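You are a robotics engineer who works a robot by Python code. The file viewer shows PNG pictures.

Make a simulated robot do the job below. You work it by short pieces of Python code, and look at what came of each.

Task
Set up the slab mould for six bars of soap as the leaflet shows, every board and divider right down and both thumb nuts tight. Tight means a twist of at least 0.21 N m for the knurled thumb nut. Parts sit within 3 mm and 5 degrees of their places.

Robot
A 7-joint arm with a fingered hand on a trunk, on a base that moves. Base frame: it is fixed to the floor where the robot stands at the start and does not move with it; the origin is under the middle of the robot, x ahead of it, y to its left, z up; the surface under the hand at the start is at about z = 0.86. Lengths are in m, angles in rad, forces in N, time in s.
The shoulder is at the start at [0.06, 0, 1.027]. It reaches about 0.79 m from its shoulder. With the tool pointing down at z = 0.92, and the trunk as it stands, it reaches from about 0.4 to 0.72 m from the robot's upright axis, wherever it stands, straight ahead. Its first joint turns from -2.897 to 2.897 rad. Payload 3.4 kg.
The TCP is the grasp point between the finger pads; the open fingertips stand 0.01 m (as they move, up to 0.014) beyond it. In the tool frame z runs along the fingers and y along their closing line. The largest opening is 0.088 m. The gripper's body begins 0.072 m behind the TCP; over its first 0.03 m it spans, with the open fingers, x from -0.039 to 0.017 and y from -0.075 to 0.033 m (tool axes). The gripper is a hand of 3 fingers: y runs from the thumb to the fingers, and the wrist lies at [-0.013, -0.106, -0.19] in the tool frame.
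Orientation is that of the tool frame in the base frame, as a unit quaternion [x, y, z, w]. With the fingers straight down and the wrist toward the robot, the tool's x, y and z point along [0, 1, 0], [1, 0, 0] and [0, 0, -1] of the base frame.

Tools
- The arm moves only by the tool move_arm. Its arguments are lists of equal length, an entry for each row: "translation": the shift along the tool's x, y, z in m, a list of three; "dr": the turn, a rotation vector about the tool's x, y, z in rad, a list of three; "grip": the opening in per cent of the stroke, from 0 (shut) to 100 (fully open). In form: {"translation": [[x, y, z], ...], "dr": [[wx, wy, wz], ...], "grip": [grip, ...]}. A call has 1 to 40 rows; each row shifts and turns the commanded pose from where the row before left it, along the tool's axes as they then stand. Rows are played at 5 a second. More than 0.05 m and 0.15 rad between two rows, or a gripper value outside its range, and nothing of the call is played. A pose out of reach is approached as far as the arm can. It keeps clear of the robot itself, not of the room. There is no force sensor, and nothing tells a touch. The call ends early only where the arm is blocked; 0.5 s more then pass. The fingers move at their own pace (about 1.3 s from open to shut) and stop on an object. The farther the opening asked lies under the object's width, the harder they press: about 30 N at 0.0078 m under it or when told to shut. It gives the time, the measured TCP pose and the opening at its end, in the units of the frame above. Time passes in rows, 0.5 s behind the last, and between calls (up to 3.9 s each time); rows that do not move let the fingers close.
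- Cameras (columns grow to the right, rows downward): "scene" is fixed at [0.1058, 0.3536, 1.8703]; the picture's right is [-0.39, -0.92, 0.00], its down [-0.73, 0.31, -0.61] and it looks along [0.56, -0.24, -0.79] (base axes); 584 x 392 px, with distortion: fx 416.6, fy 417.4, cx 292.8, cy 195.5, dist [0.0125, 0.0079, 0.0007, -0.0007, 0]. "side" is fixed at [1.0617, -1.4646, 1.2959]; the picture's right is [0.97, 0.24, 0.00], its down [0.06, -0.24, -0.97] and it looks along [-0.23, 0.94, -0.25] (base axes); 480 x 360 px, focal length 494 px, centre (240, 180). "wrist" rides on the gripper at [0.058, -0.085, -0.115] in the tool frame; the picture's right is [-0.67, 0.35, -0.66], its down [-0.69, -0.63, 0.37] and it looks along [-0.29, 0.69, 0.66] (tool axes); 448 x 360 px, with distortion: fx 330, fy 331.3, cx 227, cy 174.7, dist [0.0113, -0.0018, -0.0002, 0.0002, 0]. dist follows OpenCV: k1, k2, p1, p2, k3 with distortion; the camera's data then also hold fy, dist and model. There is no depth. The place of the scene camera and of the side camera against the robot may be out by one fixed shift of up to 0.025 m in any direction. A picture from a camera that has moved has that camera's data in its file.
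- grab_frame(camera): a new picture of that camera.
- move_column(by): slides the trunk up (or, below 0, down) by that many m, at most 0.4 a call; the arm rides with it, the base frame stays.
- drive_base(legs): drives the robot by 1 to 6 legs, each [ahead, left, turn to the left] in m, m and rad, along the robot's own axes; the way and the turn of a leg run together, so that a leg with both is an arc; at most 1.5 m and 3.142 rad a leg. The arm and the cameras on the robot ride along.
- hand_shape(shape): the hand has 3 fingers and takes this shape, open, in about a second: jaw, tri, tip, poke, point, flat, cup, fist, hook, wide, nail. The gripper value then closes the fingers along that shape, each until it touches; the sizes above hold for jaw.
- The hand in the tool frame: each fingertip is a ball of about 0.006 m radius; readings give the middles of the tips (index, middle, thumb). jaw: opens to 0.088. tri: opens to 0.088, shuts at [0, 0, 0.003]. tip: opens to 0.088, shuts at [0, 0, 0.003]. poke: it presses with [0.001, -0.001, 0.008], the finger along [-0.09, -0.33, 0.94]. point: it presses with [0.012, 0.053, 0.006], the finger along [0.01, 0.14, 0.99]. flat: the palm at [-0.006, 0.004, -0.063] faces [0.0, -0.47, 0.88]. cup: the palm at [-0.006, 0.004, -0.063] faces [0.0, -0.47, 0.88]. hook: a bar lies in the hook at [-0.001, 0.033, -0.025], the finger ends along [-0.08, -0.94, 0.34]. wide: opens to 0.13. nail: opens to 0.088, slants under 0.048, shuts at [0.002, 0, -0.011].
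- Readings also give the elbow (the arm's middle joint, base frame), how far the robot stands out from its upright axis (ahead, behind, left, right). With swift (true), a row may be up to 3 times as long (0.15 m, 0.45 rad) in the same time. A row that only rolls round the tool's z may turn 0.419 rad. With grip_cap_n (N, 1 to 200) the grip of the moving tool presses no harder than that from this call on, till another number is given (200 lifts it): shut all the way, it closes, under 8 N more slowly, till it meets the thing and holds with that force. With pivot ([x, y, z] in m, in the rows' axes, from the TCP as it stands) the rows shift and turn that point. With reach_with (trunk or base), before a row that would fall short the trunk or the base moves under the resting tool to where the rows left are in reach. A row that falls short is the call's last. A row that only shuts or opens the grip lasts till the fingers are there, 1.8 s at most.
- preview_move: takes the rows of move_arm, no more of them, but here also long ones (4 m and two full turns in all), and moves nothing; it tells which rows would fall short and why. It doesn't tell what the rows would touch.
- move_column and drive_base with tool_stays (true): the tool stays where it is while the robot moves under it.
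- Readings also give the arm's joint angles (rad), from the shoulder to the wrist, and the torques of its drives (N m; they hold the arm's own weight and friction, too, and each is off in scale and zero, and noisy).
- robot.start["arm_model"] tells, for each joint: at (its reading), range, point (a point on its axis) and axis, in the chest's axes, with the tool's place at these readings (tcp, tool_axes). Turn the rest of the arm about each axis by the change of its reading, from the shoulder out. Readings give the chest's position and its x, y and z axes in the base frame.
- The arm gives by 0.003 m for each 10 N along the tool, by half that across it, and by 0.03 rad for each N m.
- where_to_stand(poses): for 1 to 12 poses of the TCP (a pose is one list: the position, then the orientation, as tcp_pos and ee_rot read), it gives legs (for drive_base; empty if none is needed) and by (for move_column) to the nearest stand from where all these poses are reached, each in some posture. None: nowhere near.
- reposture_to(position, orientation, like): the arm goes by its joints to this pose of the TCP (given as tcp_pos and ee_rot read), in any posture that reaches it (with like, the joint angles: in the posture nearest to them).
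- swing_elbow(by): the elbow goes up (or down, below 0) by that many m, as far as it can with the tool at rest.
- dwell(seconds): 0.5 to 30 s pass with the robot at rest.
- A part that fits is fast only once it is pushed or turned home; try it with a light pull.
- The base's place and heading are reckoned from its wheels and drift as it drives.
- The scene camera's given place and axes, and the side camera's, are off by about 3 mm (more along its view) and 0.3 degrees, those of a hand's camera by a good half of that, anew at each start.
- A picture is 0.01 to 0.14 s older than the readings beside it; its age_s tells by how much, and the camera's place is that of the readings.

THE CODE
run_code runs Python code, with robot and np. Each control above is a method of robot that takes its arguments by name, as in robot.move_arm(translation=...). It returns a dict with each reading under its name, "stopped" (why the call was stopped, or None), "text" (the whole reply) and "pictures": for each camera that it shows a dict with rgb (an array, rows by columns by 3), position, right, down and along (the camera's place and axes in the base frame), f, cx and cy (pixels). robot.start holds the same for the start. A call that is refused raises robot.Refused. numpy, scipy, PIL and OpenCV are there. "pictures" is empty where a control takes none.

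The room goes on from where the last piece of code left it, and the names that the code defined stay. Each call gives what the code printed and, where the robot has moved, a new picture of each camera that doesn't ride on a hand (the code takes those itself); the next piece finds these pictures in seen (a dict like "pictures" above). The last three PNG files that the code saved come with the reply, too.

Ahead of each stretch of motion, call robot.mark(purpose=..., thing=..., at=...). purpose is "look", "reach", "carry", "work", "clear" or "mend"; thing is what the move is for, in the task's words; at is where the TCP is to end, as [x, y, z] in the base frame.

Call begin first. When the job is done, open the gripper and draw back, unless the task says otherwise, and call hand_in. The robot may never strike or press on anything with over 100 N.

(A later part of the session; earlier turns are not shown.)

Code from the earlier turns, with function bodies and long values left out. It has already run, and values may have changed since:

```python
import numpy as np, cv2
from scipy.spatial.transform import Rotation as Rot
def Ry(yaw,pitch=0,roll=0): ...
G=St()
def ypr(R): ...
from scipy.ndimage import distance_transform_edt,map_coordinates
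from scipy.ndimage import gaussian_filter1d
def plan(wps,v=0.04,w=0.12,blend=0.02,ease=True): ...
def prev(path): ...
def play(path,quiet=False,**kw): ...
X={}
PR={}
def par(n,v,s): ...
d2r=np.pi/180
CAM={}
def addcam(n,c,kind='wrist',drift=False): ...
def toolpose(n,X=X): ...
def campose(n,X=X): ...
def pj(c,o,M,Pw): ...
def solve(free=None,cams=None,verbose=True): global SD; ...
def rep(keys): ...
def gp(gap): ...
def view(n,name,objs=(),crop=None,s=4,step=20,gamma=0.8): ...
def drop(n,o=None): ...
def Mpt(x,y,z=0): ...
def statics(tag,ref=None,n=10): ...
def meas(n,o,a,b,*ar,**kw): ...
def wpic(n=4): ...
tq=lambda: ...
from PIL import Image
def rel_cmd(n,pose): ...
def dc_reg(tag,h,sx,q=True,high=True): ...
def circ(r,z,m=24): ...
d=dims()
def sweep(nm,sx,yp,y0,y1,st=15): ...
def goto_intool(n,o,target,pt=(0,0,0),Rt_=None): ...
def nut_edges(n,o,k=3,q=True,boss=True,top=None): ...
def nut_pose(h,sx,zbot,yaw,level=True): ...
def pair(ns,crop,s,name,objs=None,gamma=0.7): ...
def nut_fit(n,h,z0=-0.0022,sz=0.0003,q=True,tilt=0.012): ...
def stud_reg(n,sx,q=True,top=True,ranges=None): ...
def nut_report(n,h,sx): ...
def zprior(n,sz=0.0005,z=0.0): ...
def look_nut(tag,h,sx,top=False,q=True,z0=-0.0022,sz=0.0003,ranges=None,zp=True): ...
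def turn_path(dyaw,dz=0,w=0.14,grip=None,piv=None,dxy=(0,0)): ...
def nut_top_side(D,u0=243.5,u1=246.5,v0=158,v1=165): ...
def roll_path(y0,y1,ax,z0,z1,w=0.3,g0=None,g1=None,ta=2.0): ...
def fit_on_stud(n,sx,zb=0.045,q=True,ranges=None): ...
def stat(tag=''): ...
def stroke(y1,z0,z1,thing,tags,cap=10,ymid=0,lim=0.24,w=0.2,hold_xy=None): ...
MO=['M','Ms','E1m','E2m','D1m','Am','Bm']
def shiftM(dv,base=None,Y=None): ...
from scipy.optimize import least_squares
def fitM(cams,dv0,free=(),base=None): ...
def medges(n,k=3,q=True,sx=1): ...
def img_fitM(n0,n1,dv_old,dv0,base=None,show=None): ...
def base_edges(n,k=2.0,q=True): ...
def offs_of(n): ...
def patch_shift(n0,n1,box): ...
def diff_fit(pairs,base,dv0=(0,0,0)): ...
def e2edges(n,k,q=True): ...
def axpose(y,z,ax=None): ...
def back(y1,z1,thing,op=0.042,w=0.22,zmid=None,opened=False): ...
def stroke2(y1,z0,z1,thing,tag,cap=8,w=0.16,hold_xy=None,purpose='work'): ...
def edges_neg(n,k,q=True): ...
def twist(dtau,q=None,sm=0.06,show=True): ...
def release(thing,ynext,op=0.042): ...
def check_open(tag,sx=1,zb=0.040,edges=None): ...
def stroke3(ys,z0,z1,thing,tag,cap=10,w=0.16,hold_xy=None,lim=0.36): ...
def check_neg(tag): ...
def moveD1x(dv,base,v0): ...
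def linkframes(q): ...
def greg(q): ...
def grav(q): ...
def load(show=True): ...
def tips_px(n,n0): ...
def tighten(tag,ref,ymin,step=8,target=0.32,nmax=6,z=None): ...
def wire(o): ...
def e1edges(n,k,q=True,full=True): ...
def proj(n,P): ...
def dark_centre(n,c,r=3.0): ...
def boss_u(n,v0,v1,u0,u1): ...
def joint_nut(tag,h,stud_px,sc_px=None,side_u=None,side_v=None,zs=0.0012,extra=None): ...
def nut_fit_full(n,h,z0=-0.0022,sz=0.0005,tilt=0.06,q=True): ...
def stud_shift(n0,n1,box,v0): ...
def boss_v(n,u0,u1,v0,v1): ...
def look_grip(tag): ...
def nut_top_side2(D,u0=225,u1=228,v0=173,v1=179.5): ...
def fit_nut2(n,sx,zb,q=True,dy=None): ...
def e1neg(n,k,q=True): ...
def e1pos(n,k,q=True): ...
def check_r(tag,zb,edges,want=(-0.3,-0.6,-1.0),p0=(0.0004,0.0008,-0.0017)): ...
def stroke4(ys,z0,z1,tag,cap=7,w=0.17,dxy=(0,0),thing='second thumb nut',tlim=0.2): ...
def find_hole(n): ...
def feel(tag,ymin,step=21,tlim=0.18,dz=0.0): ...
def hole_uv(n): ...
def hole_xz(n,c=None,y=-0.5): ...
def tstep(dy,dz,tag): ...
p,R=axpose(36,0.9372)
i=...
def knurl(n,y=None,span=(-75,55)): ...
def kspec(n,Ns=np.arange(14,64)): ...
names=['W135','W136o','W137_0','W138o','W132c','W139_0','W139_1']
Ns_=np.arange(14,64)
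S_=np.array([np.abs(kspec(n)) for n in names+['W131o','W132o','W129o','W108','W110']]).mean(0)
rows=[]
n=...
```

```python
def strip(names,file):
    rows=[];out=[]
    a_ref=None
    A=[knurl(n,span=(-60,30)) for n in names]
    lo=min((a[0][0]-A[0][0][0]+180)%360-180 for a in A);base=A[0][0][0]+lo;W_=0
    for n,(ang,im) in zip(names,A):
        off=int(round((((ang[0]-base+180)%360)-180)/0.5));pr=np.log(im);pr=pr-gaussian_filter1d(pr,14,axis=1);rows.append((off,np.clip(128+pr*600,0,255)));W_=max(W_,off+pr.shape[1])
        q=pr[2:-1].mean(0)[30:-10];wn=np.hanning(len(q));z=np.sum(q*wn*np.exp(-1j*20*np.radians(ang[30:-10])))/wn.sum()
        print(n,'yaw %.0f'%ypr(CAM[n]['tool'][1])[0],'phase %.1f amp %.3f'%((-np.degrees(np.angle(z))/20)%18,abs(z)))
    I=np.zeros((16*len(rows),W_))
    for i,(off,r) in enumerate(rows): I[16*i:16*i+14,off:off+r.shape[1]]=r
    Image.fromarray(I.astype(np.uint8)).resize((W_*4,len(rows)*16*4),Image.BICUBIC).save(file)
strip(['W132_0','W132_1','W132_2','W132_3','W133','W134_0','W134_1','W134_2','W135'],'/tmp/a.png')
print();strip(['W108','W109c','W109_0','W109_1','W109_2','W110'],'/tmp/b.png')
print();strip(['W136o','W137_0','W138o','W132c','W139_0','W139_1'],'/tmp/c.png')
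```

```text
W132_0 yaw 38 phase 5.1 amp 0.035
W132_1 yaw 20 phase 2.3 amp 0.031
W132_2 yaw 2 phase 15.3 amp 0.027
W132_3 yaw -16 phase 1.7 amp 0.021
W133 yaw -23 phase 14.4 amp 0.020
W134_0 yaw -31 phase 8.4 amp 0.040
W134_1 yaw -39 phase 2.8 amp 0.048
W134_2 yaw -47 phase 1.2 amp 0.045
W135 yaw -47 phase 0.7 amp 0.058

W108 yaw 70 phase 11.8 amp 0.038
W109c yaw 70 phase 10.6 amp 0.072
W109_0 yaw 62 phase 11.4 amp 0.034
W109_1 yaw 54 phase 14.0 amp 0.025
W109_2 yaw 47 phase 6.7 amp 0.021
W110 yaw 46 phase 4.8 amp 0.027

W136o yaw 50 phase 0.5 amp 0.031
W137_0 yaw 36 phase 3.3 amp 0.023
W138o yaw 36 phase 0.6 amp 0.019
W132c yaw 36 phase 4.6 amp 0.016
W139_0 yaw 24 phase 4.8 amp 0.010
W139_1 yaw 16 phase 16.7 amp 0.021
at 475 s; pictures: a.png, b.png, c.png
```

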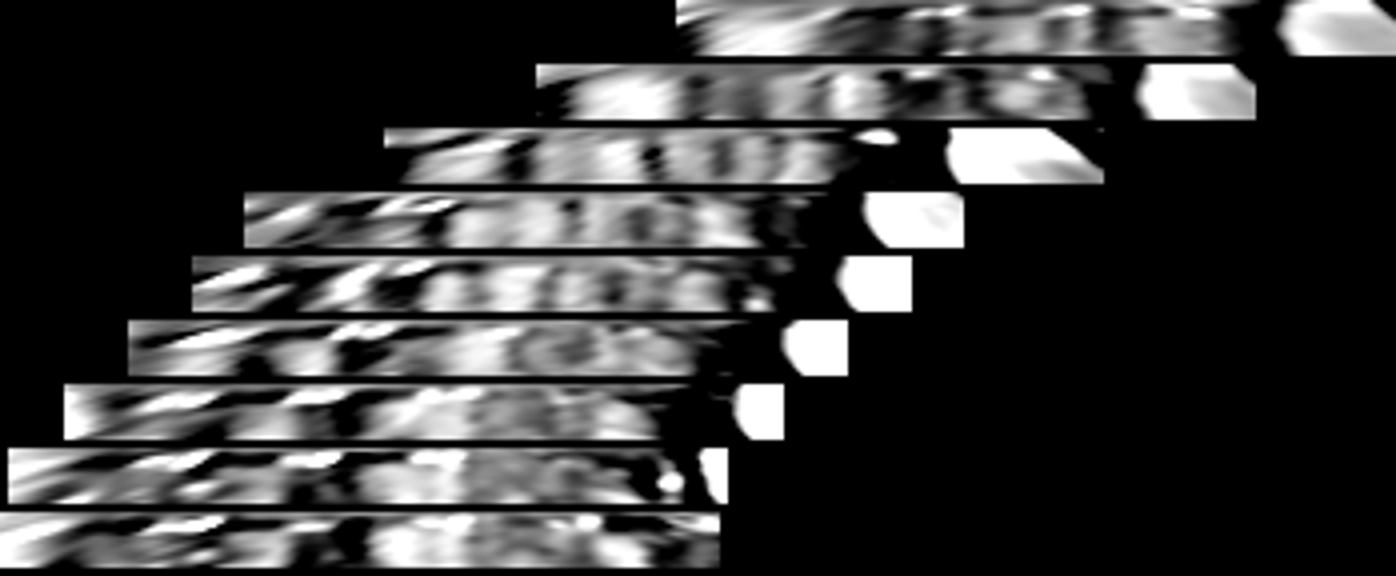

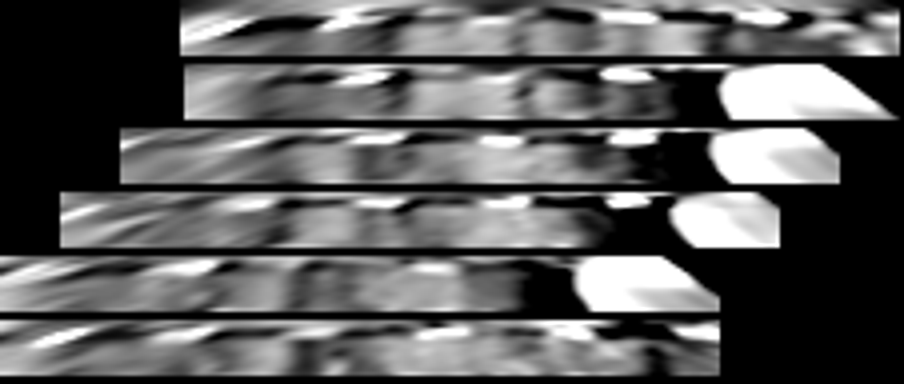

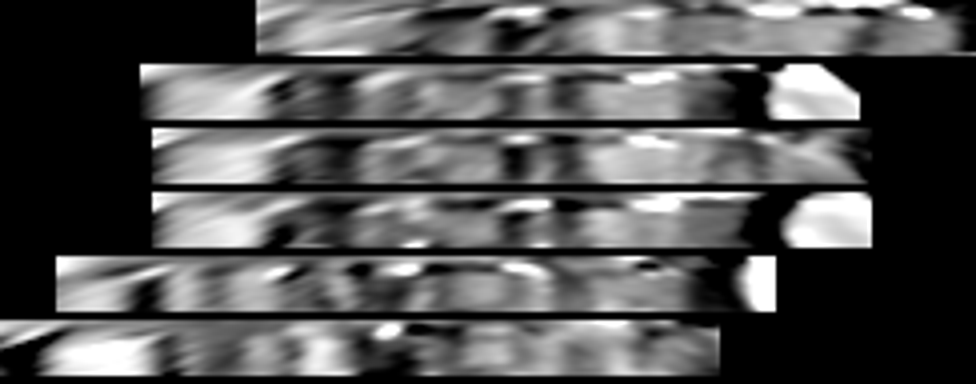

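```python
robot.mark(purpose='work',thing='second thumb nut: tighten',at=axpose(0,G.pc[2]-0.001)[0].tolist())
PIV=np.array([0.0006,-0.0008,0.])
for i,dy in enumerate((-8,-7,-6)):
    w,xz=tstep(dy,-0.0005,'140_%d'%i)
    if w[5]>0.37 or xz[0]<-2.2 or xz[0]>3.2 or np.linalg.norm(w[:2])>5.5: break
n='W140_%d'%i;statics('140',n)
pair(['W139_1',n],(130,160,290,330),4,'/tmp/a.png')
pair(['S139','S140'],(265,165,405,285),5,'/tmp/b.png')
strip(['W132c','W139_0','W139_1']+['W140_%d'%k for k in range(i+1)],'/tmp/c.png')
```

```text
yaw 8 gap 0.0195 nut [ 6.3 -2.5] [207.3 230.2] tips [array([ 5.68, -3.96]), array([6.01, 4.01])] rz 0.23 F [ 9.6 -0.2 -3.1] M [ 0.01 -0.01] twist 0.118 ± 0.055 chi [ 0.6  0.5  0.  -0.2  0.5  0.3 -0.2  0.1 -0.2]
W132c yaw 36 phase 4.6 amp 0.016
W139_0 yaw 24 phase 4.8 amp 0.010
W139_1 yaw 16 phase 16.7 amp 0.021
W140_0 yaw 8 phase 16.4 amp 0.027
at 476 s; pictures: scene, side, a.png, b.png, c.png
```

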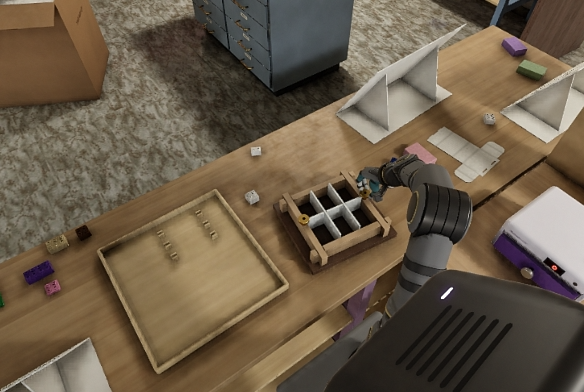

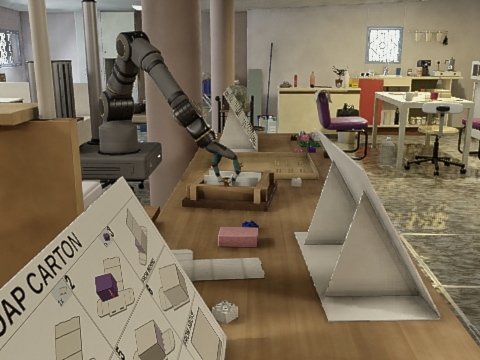

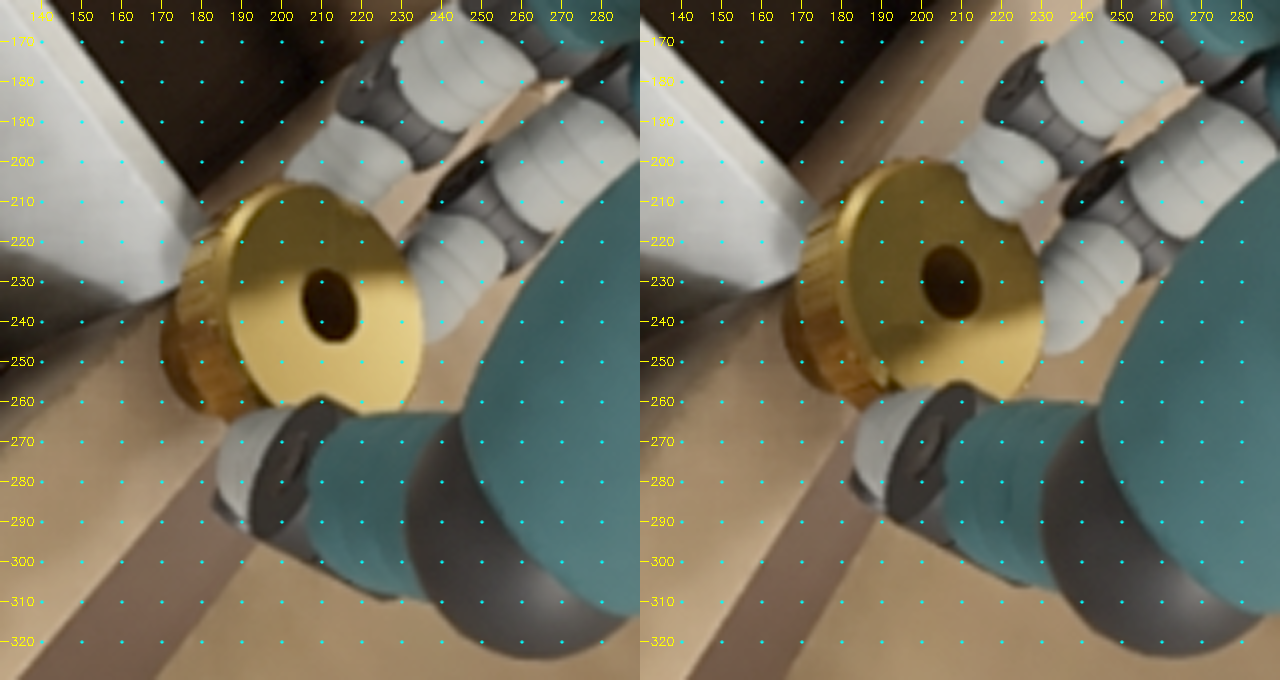

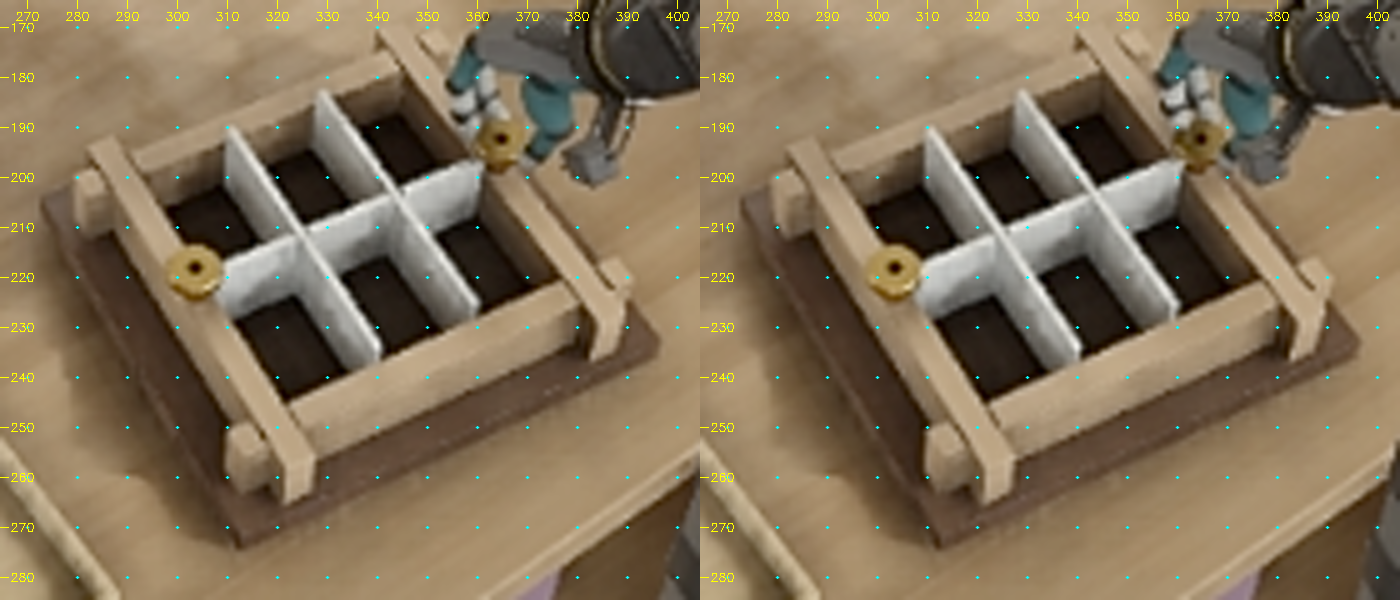

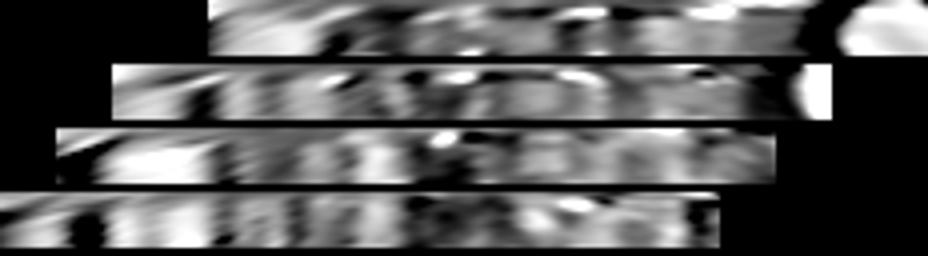

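```python
end=np.array([0.605,-0.165,1.03])
pth=plan([(G.pc+[0,0,0.035],G.Rc,gp(0.055),0.015),(np.array([0.67,-0.14,1.0]),Ry(16),gp(0.07),0.03),(end,Ry(28),100,0.03)],v=0.03,blend=0.015)
robot.mark(purpose='clear',thing='second thumb nut: let go and draw back',at=end.tolist())
t1=tq()
play([(G.pc.copy(),G.Rc.copy(),gp(0.052))],quiet=True,grip_cap_n=200);stat('open');load()
addcam('W141',wpic(6));strip(['W139_1','W140_0','W141'],'/tmp/c.png')
pth=plan([(G.pc+[0,0,0.035],G.Rc,gp(0.055),0.015),(np.array([0.67,-0.14,1.0]),Ry(16),gp(0.07),0.03),(end,Ry(28),100,0.03)],v=0.03,blend=0.015)
if prev(pth): play(pth)
n='W142';addcam(n,wpic(10));statics('142',n)
view(n,'/tmp/a.png',[],s=3,step=20,gamma=0.7)
view('S142','/tmp/b.png',[],crop=(262,160,405,285),s=8,step=10,gamma=0.7)
```

```text
open yaw 7.7 (cmd 8.0) axis [ 704.7 -127.6] z 943.6 cmd 936.1 gap 0.0531 tau [0.0, -10.3, 0.26, -5.07, 0.35, -0.03, 0.08]
F [-0.1 -1.6 -0.8] M [-0.01 -0.  ] twist 0.009 ± 0.055 chi [-0.5  0.2 -0.3 -0.6 -0.6  0.1  0.3 -0.2 -0. ]
W139_1 yaw 16 phase 16.7 amp 0.021
W140_0 yaw 8 phase 16.4 amp 0.027
W141 yaw 8 phase 17.4 amp 0.020
8 rows: every row is in reach
fingertips at the last pose, as now bent (base frame): [[0.629, -0.144, 1.033], [0.637, -0.156, 1.033], [0.574, -0.179, 1.033]]
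t 479.9 stop None tcp [ 0.6048 -0.163   1.0368] err mm [-0.2  2.   6.8] ZYX [27.4833 -0.2168 -0.1364] roterr deg [-0.0198 -0.2554 -0.517 ] gap 0.0856
  q [ 1.216  0.361  0.141  1.733  0.702  1.014 -1.723] tau [0.1, -8.25, -0.3, -5.51, 0.41, 0.19, 0.12] chest [0.1961, 0.0801, 1.1182] elbow [0.328, -0.0088, 1.3497]
at 480 s; pictures: scene, side, c.png, a.png, b.png
```

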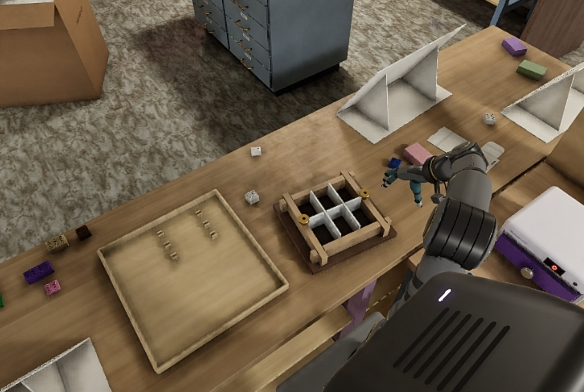

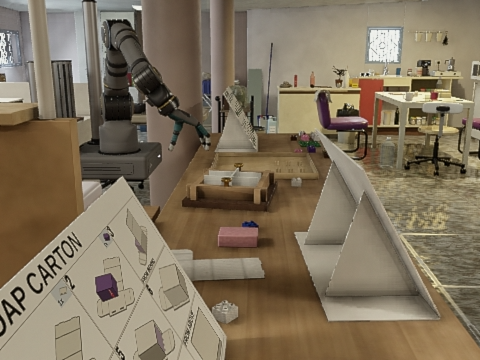

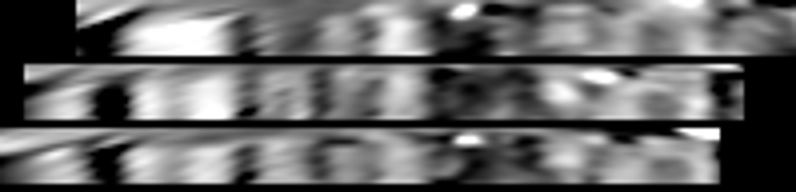

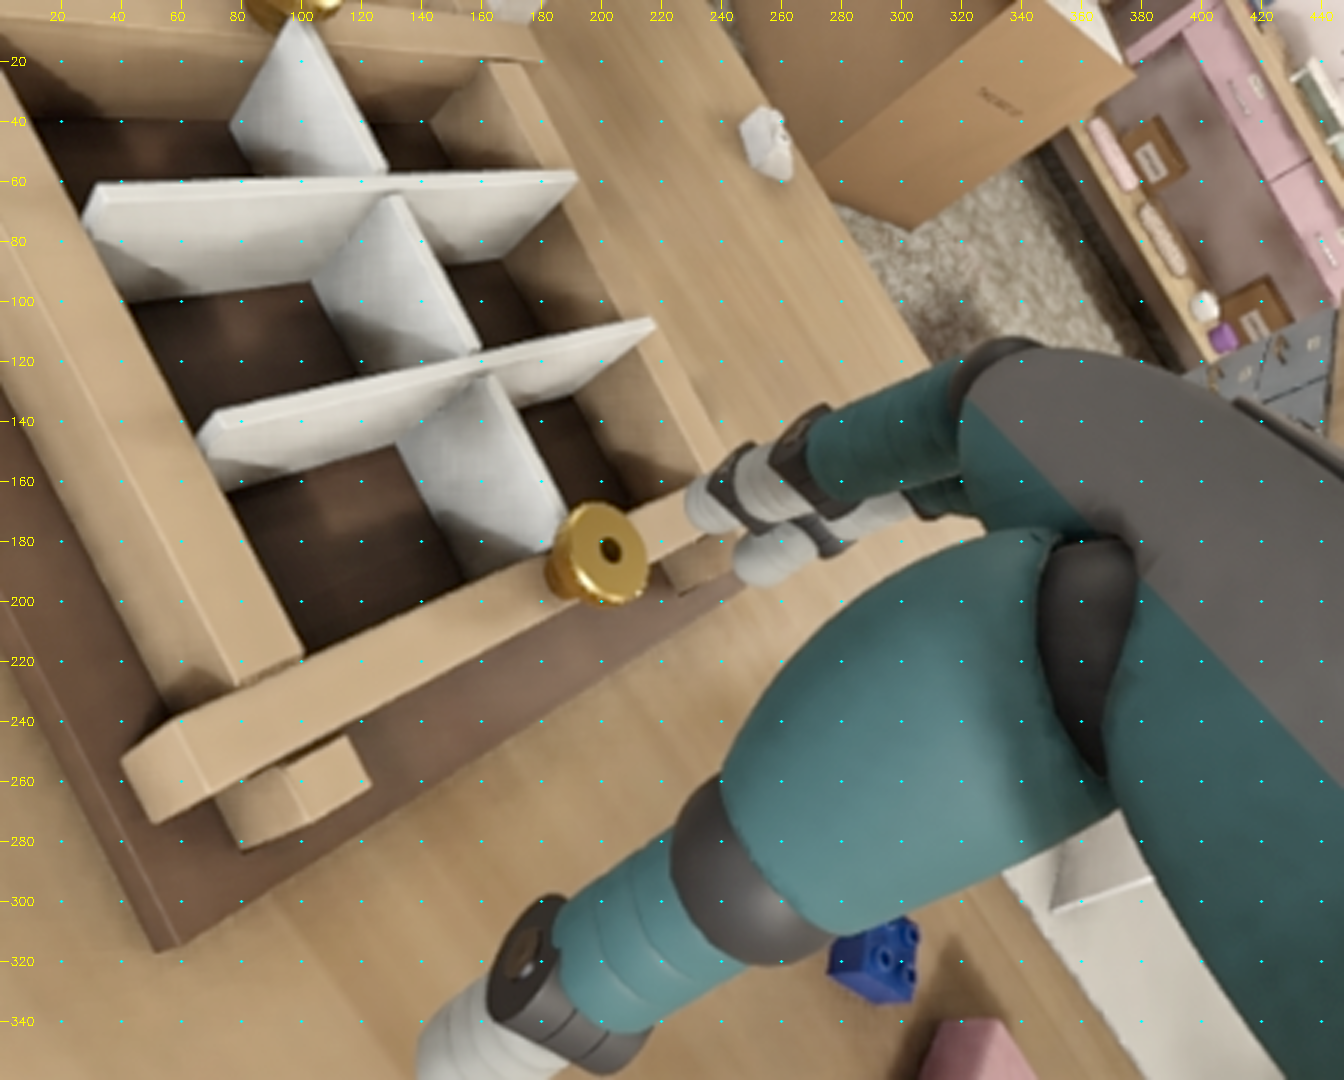

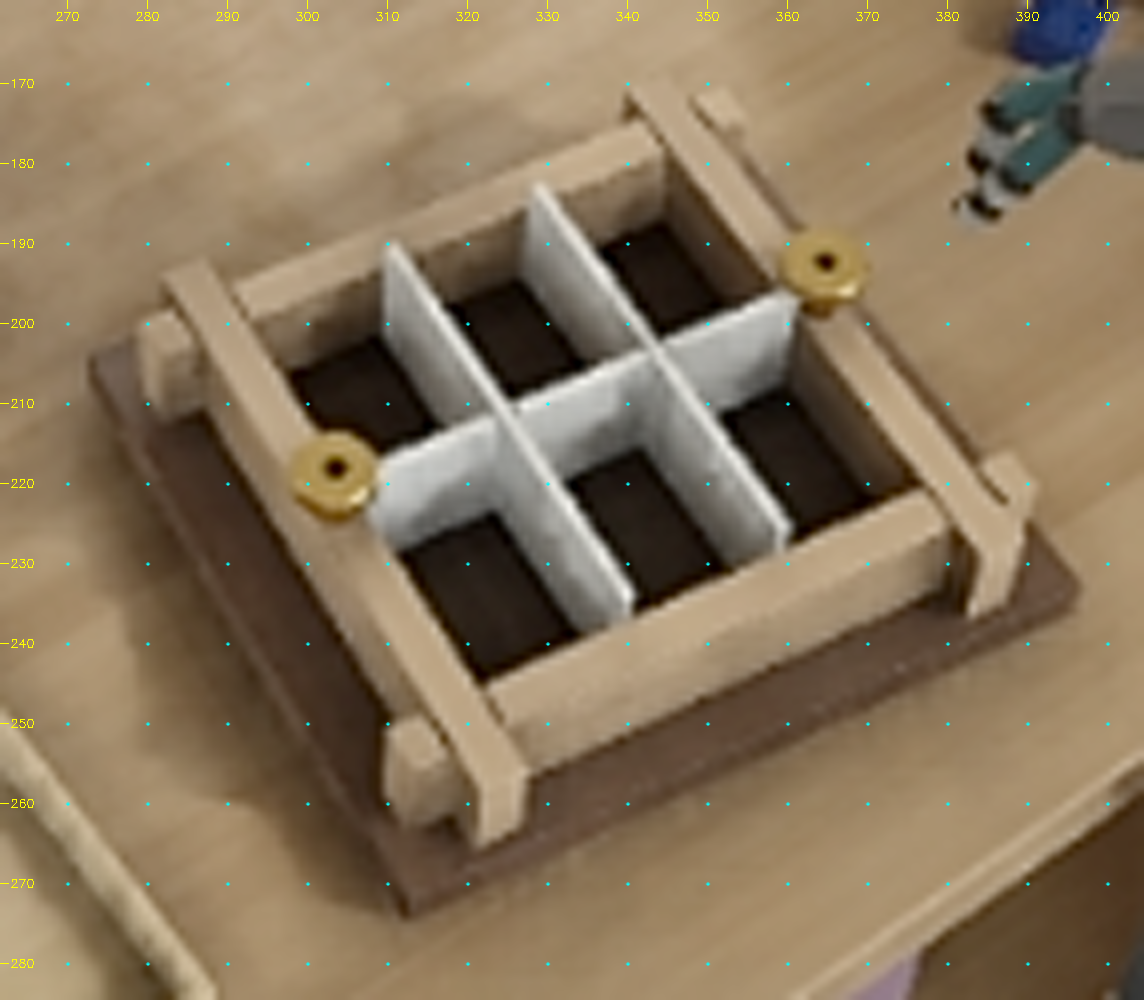

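```python
print({k:round(getattr(d,k)*1000,1) for k in['Nd','Lc','Hc','Hd','Td','Ld','Ng','Ts','Te','He']})
n='W142'
PR['p_'+n]=(np.array([0.0004,0.0003,-0.0017,0,0,0]),np.array([0.002]*3+[0.2*d2r]*3));X['p_'+n]=PR['p_'+n][0].copy()
def fin_edges(n,k,q=True):
    for o in MO: drop(n,o)
    kw=dict(k=k,s=0.5,quiet=q)
    meas(n,'E1m','-Le/2,Te/2,0','Le/2,Te/2,0',0.2,0.42,ns=8,thr=3,**kw)
    meas(n,'E1m','-Le/2,-Te/2,0','Le/2,-Te/2,0',0.22,0.45,ns=8,thr=3,**kw)
    meas(n,'Bm','-Ls/2,-Ts/2,0','Ls/2,-Ts/2,0',0.16,0.33,ns=5,thr=3,**kw)
    meas(n,'Bm','-Ls/2,-Ts/2,0','Ls/2,-Ts/2,0',0.42,0.56,ns=5,thr=3,**kw)
    meas(n,'Am','-Ls/2,-Ts/2,0','Ls/2,-Ts/2,0',0.2,0.8,ns=8,thr=1.5,**kw)
    meas(n,'M','-Bx/2,-By/2,0','-Bx/2,By/2,0',0.35,0.95,ns=10,thr=2,**kw)
    meas(n,'M','-Bx/2,By/2,0','Bx/2,By/2,0',0.02,0.2,ns=6,thr=1.5,**kw)
for kk in(4,2): fin_edges(n,kk,kk>2);solve(['p_'+n],[n],kk==2)
rep(['p_'+n])
yM=X['M'][3]
_wire3=wire
def wire(o):
    if o in('C1x','C2x'): return [('-Lc/2,Td/2,0','Lc/2,Td/2,0'),('-Lc/2,-Td/2,0','Lc/2,-Td/2,0'),('-Lc/2,-Td/2,0','-Lc/2,Td/2,0'),('Lc/2,-Td/2,0','Lc/2,Td/2,0'),('-Lc/2,-Td/2,0','-Lc/2,-Td/2,-0.052'),('Lc/2,-Td/2,0','Lc/2,-Td/2,-0.052'),('-Lc/2,-Td/2,-0.052','Lc/2,-Td/2,-0.052')]
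    return _wire3(o)
for o,sx in(('C1x',-1),('C2x',1)): par(o,np.r_[Mpt(sx*d.Nd,0,0.052),yM-np.pi/2,0,0],[0.003,0.003,0.003,0.05,0.05,0.05])
par('D1x',np.r_[Mpt(0,0,0.052),yM,0,0],[0.003,0.003,0.003,0.05,0.05,0.05])
view(n,'/tmp/a.png',['C1x','C2x','D1x','E1m','Bm'],crop=(0,0,260,320),s=4,step=20,gamma=0.7)
s0=robot.start['pictures']['scene']['rgb'];s1=CAM['S142']['c']['rgb']
Image.fromarray(np.vstack([s0,s1]).astype(np.uint8)).resize((1168,1568),Image.BICUBIC).save('/tmp/b.png')
view('D142','/tmp/c.png',[],crop=(175,150,290,215),s=11,step=10,gamma=0.7)
```

```text
{'Nd': np.float64(30.3), 'Lc': np.float64(167.7), 'Hc': np.float64(51.1), 'Hd': np.float64(55.0), 'Td': np.float64(4.5), 'Ld': np.float64(176.3), 'Ng': np.float64(93.6), 'Ts': np.float64(17.1), 'Te': np.float64(17.1), 'He': np.float64(39.3)}
W142 E1m -Le/2,Te/2,0 | Le/2,Te/2,0 [-0.5, -0.5, -0.5, -0.6, -0.6, -0.6, -0.6, -0.5]
W142 E1m -Le/2,-Te/2,0 | Le/2,-Te/2,0 [0.8, 0.8, 0.7, 0.7, 0.6, 0.6, 0.6, 0.7]
W142 Bm -Ls/2,-Ts/2,0 | Ls/2,-Ts/2,0 [0.3, 0.3, 0.2, 0.3, 0.0]
W142 Bm -Ls/2,-Ts/2,0 | Ls/2,-Ts/2,0 [0.0, 0.0, -0.0, -0.0, -0.3]
W142 Am -Ls/2,-Ts/2,0 | Ls/2,-Ts/2,0 [-0.1, -0.1, -0.3, -0.2, -0.2, -0.3, -0.3, -0.4]
W142 M -Bx/2,-By/2,0 | -Bx/2,By/2,0 [0.3, 0.2, 0.3, 0.0, 0.1, -0.0, 0.1, -0.0, -0.0, -0.2]
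W142 M -Bx/2,By/2,0 | Bx/2,By/2,0 [-1.5, -1.4, 0.4, 0.3, 0.2, 0.2]
rms 0.97 n 50 it 1
p_W142 [-0.98, -0.47, -2.03, 0.12, -0.35, -0.11] ± [0.25, 0.35, 0.56, 0.13, 0.12, 0.1]
at 480 s; pictures: a.png, b.png, c.png
```

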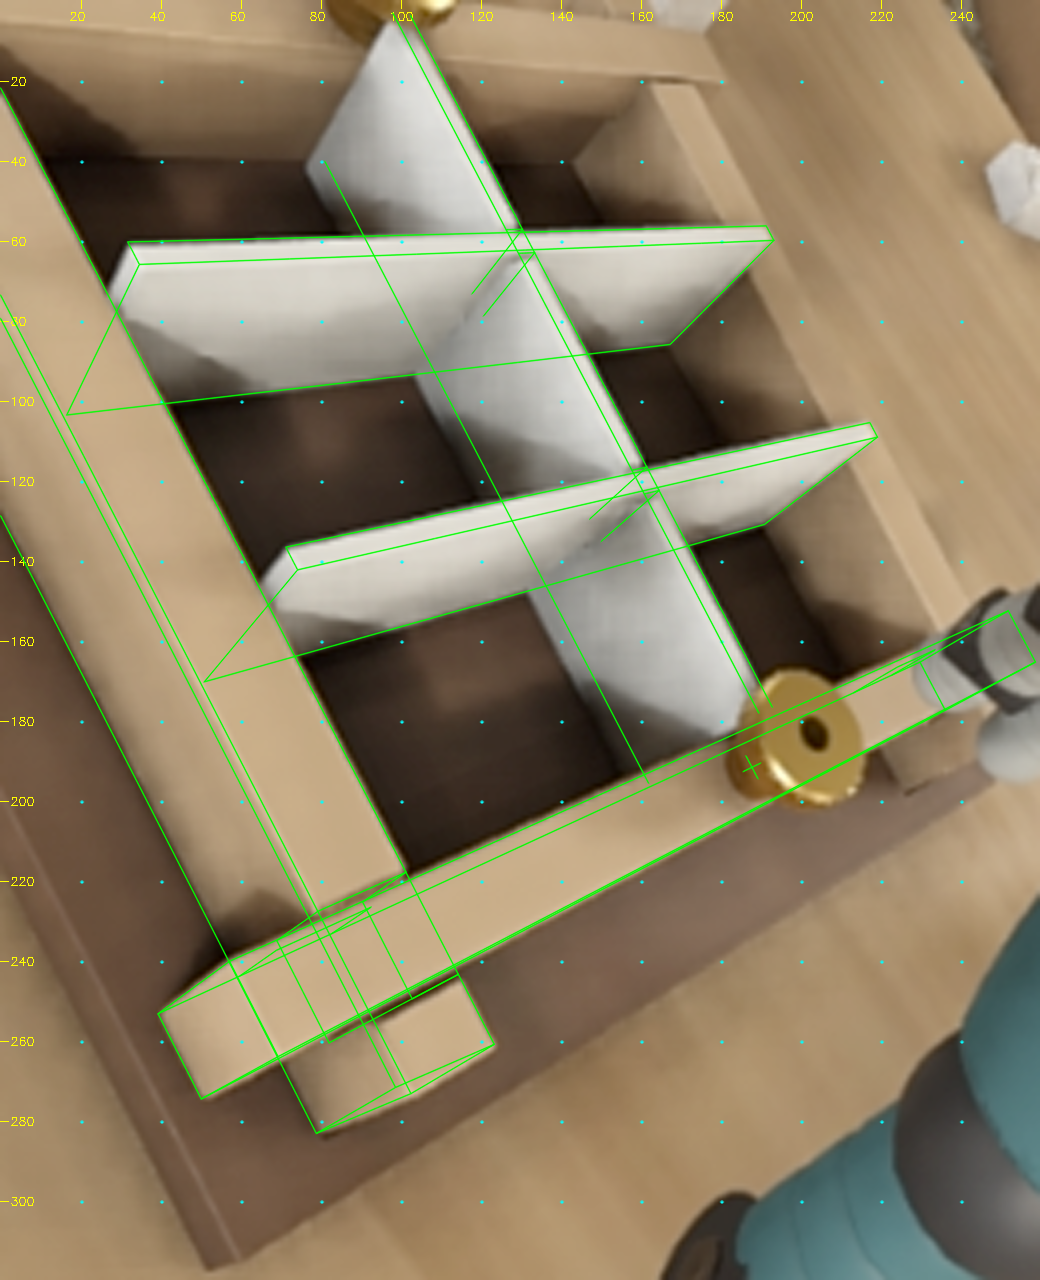

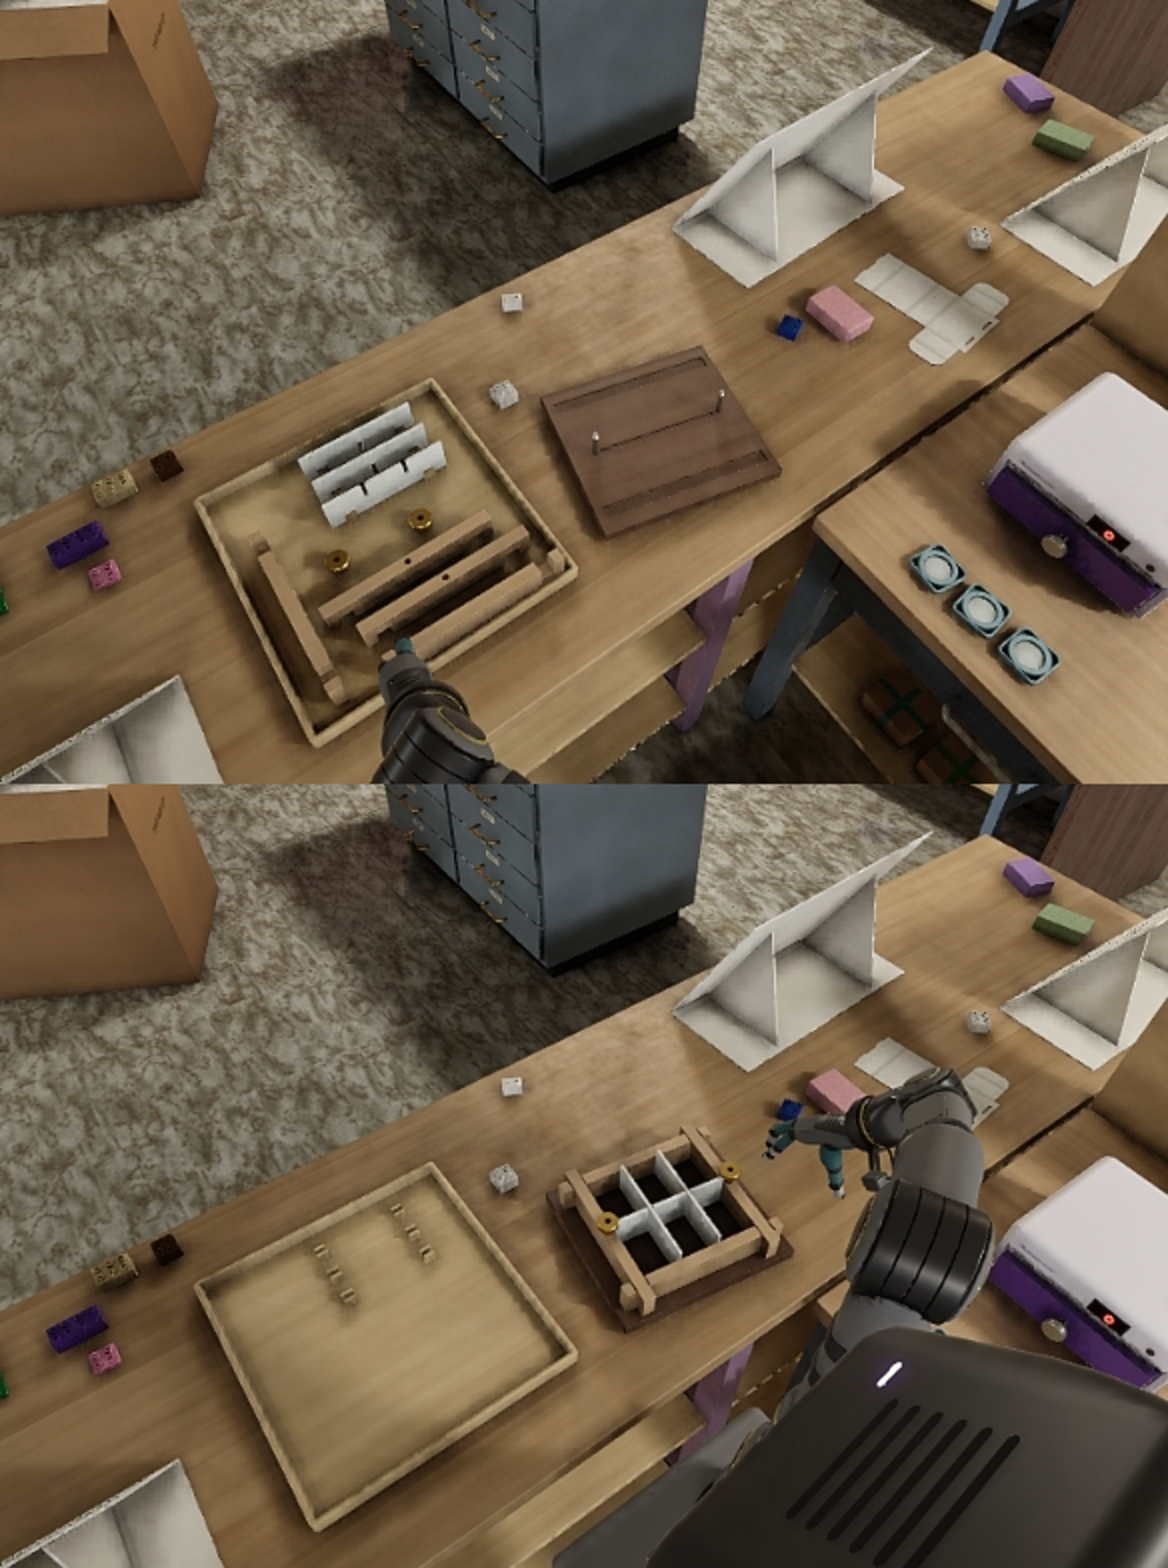

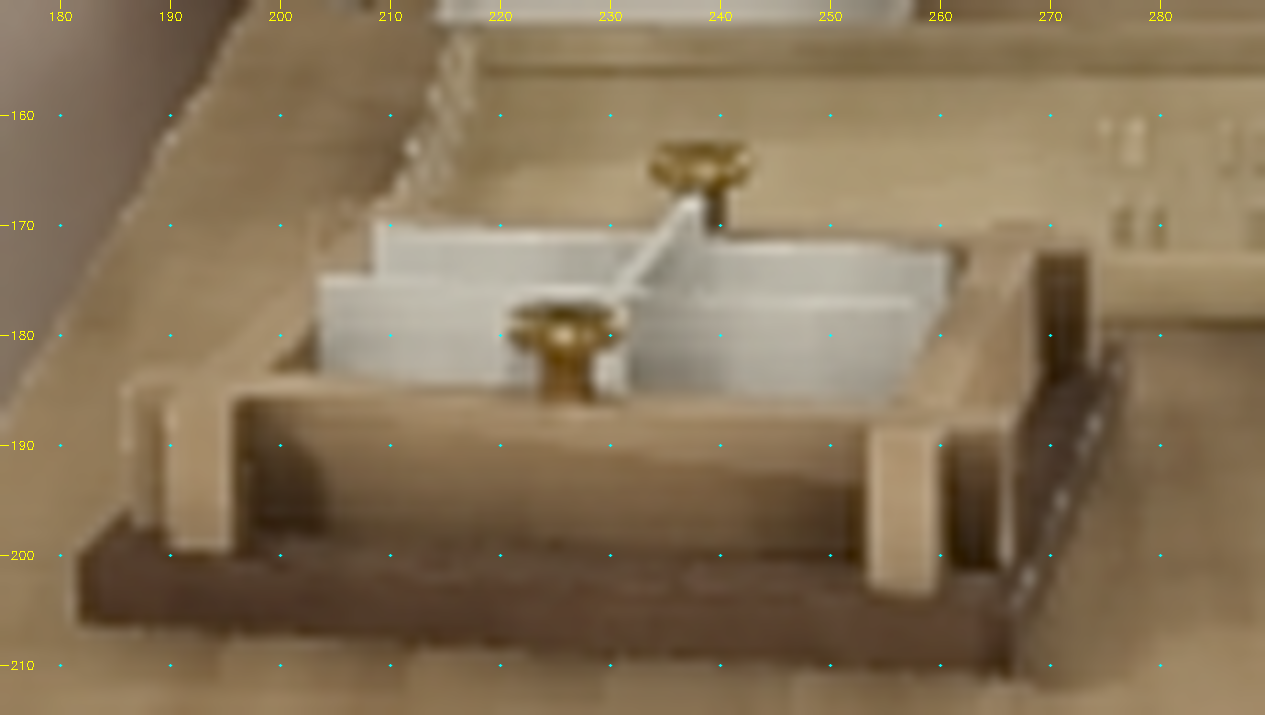

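Request:
hand_in()

```text
Handed in.
```

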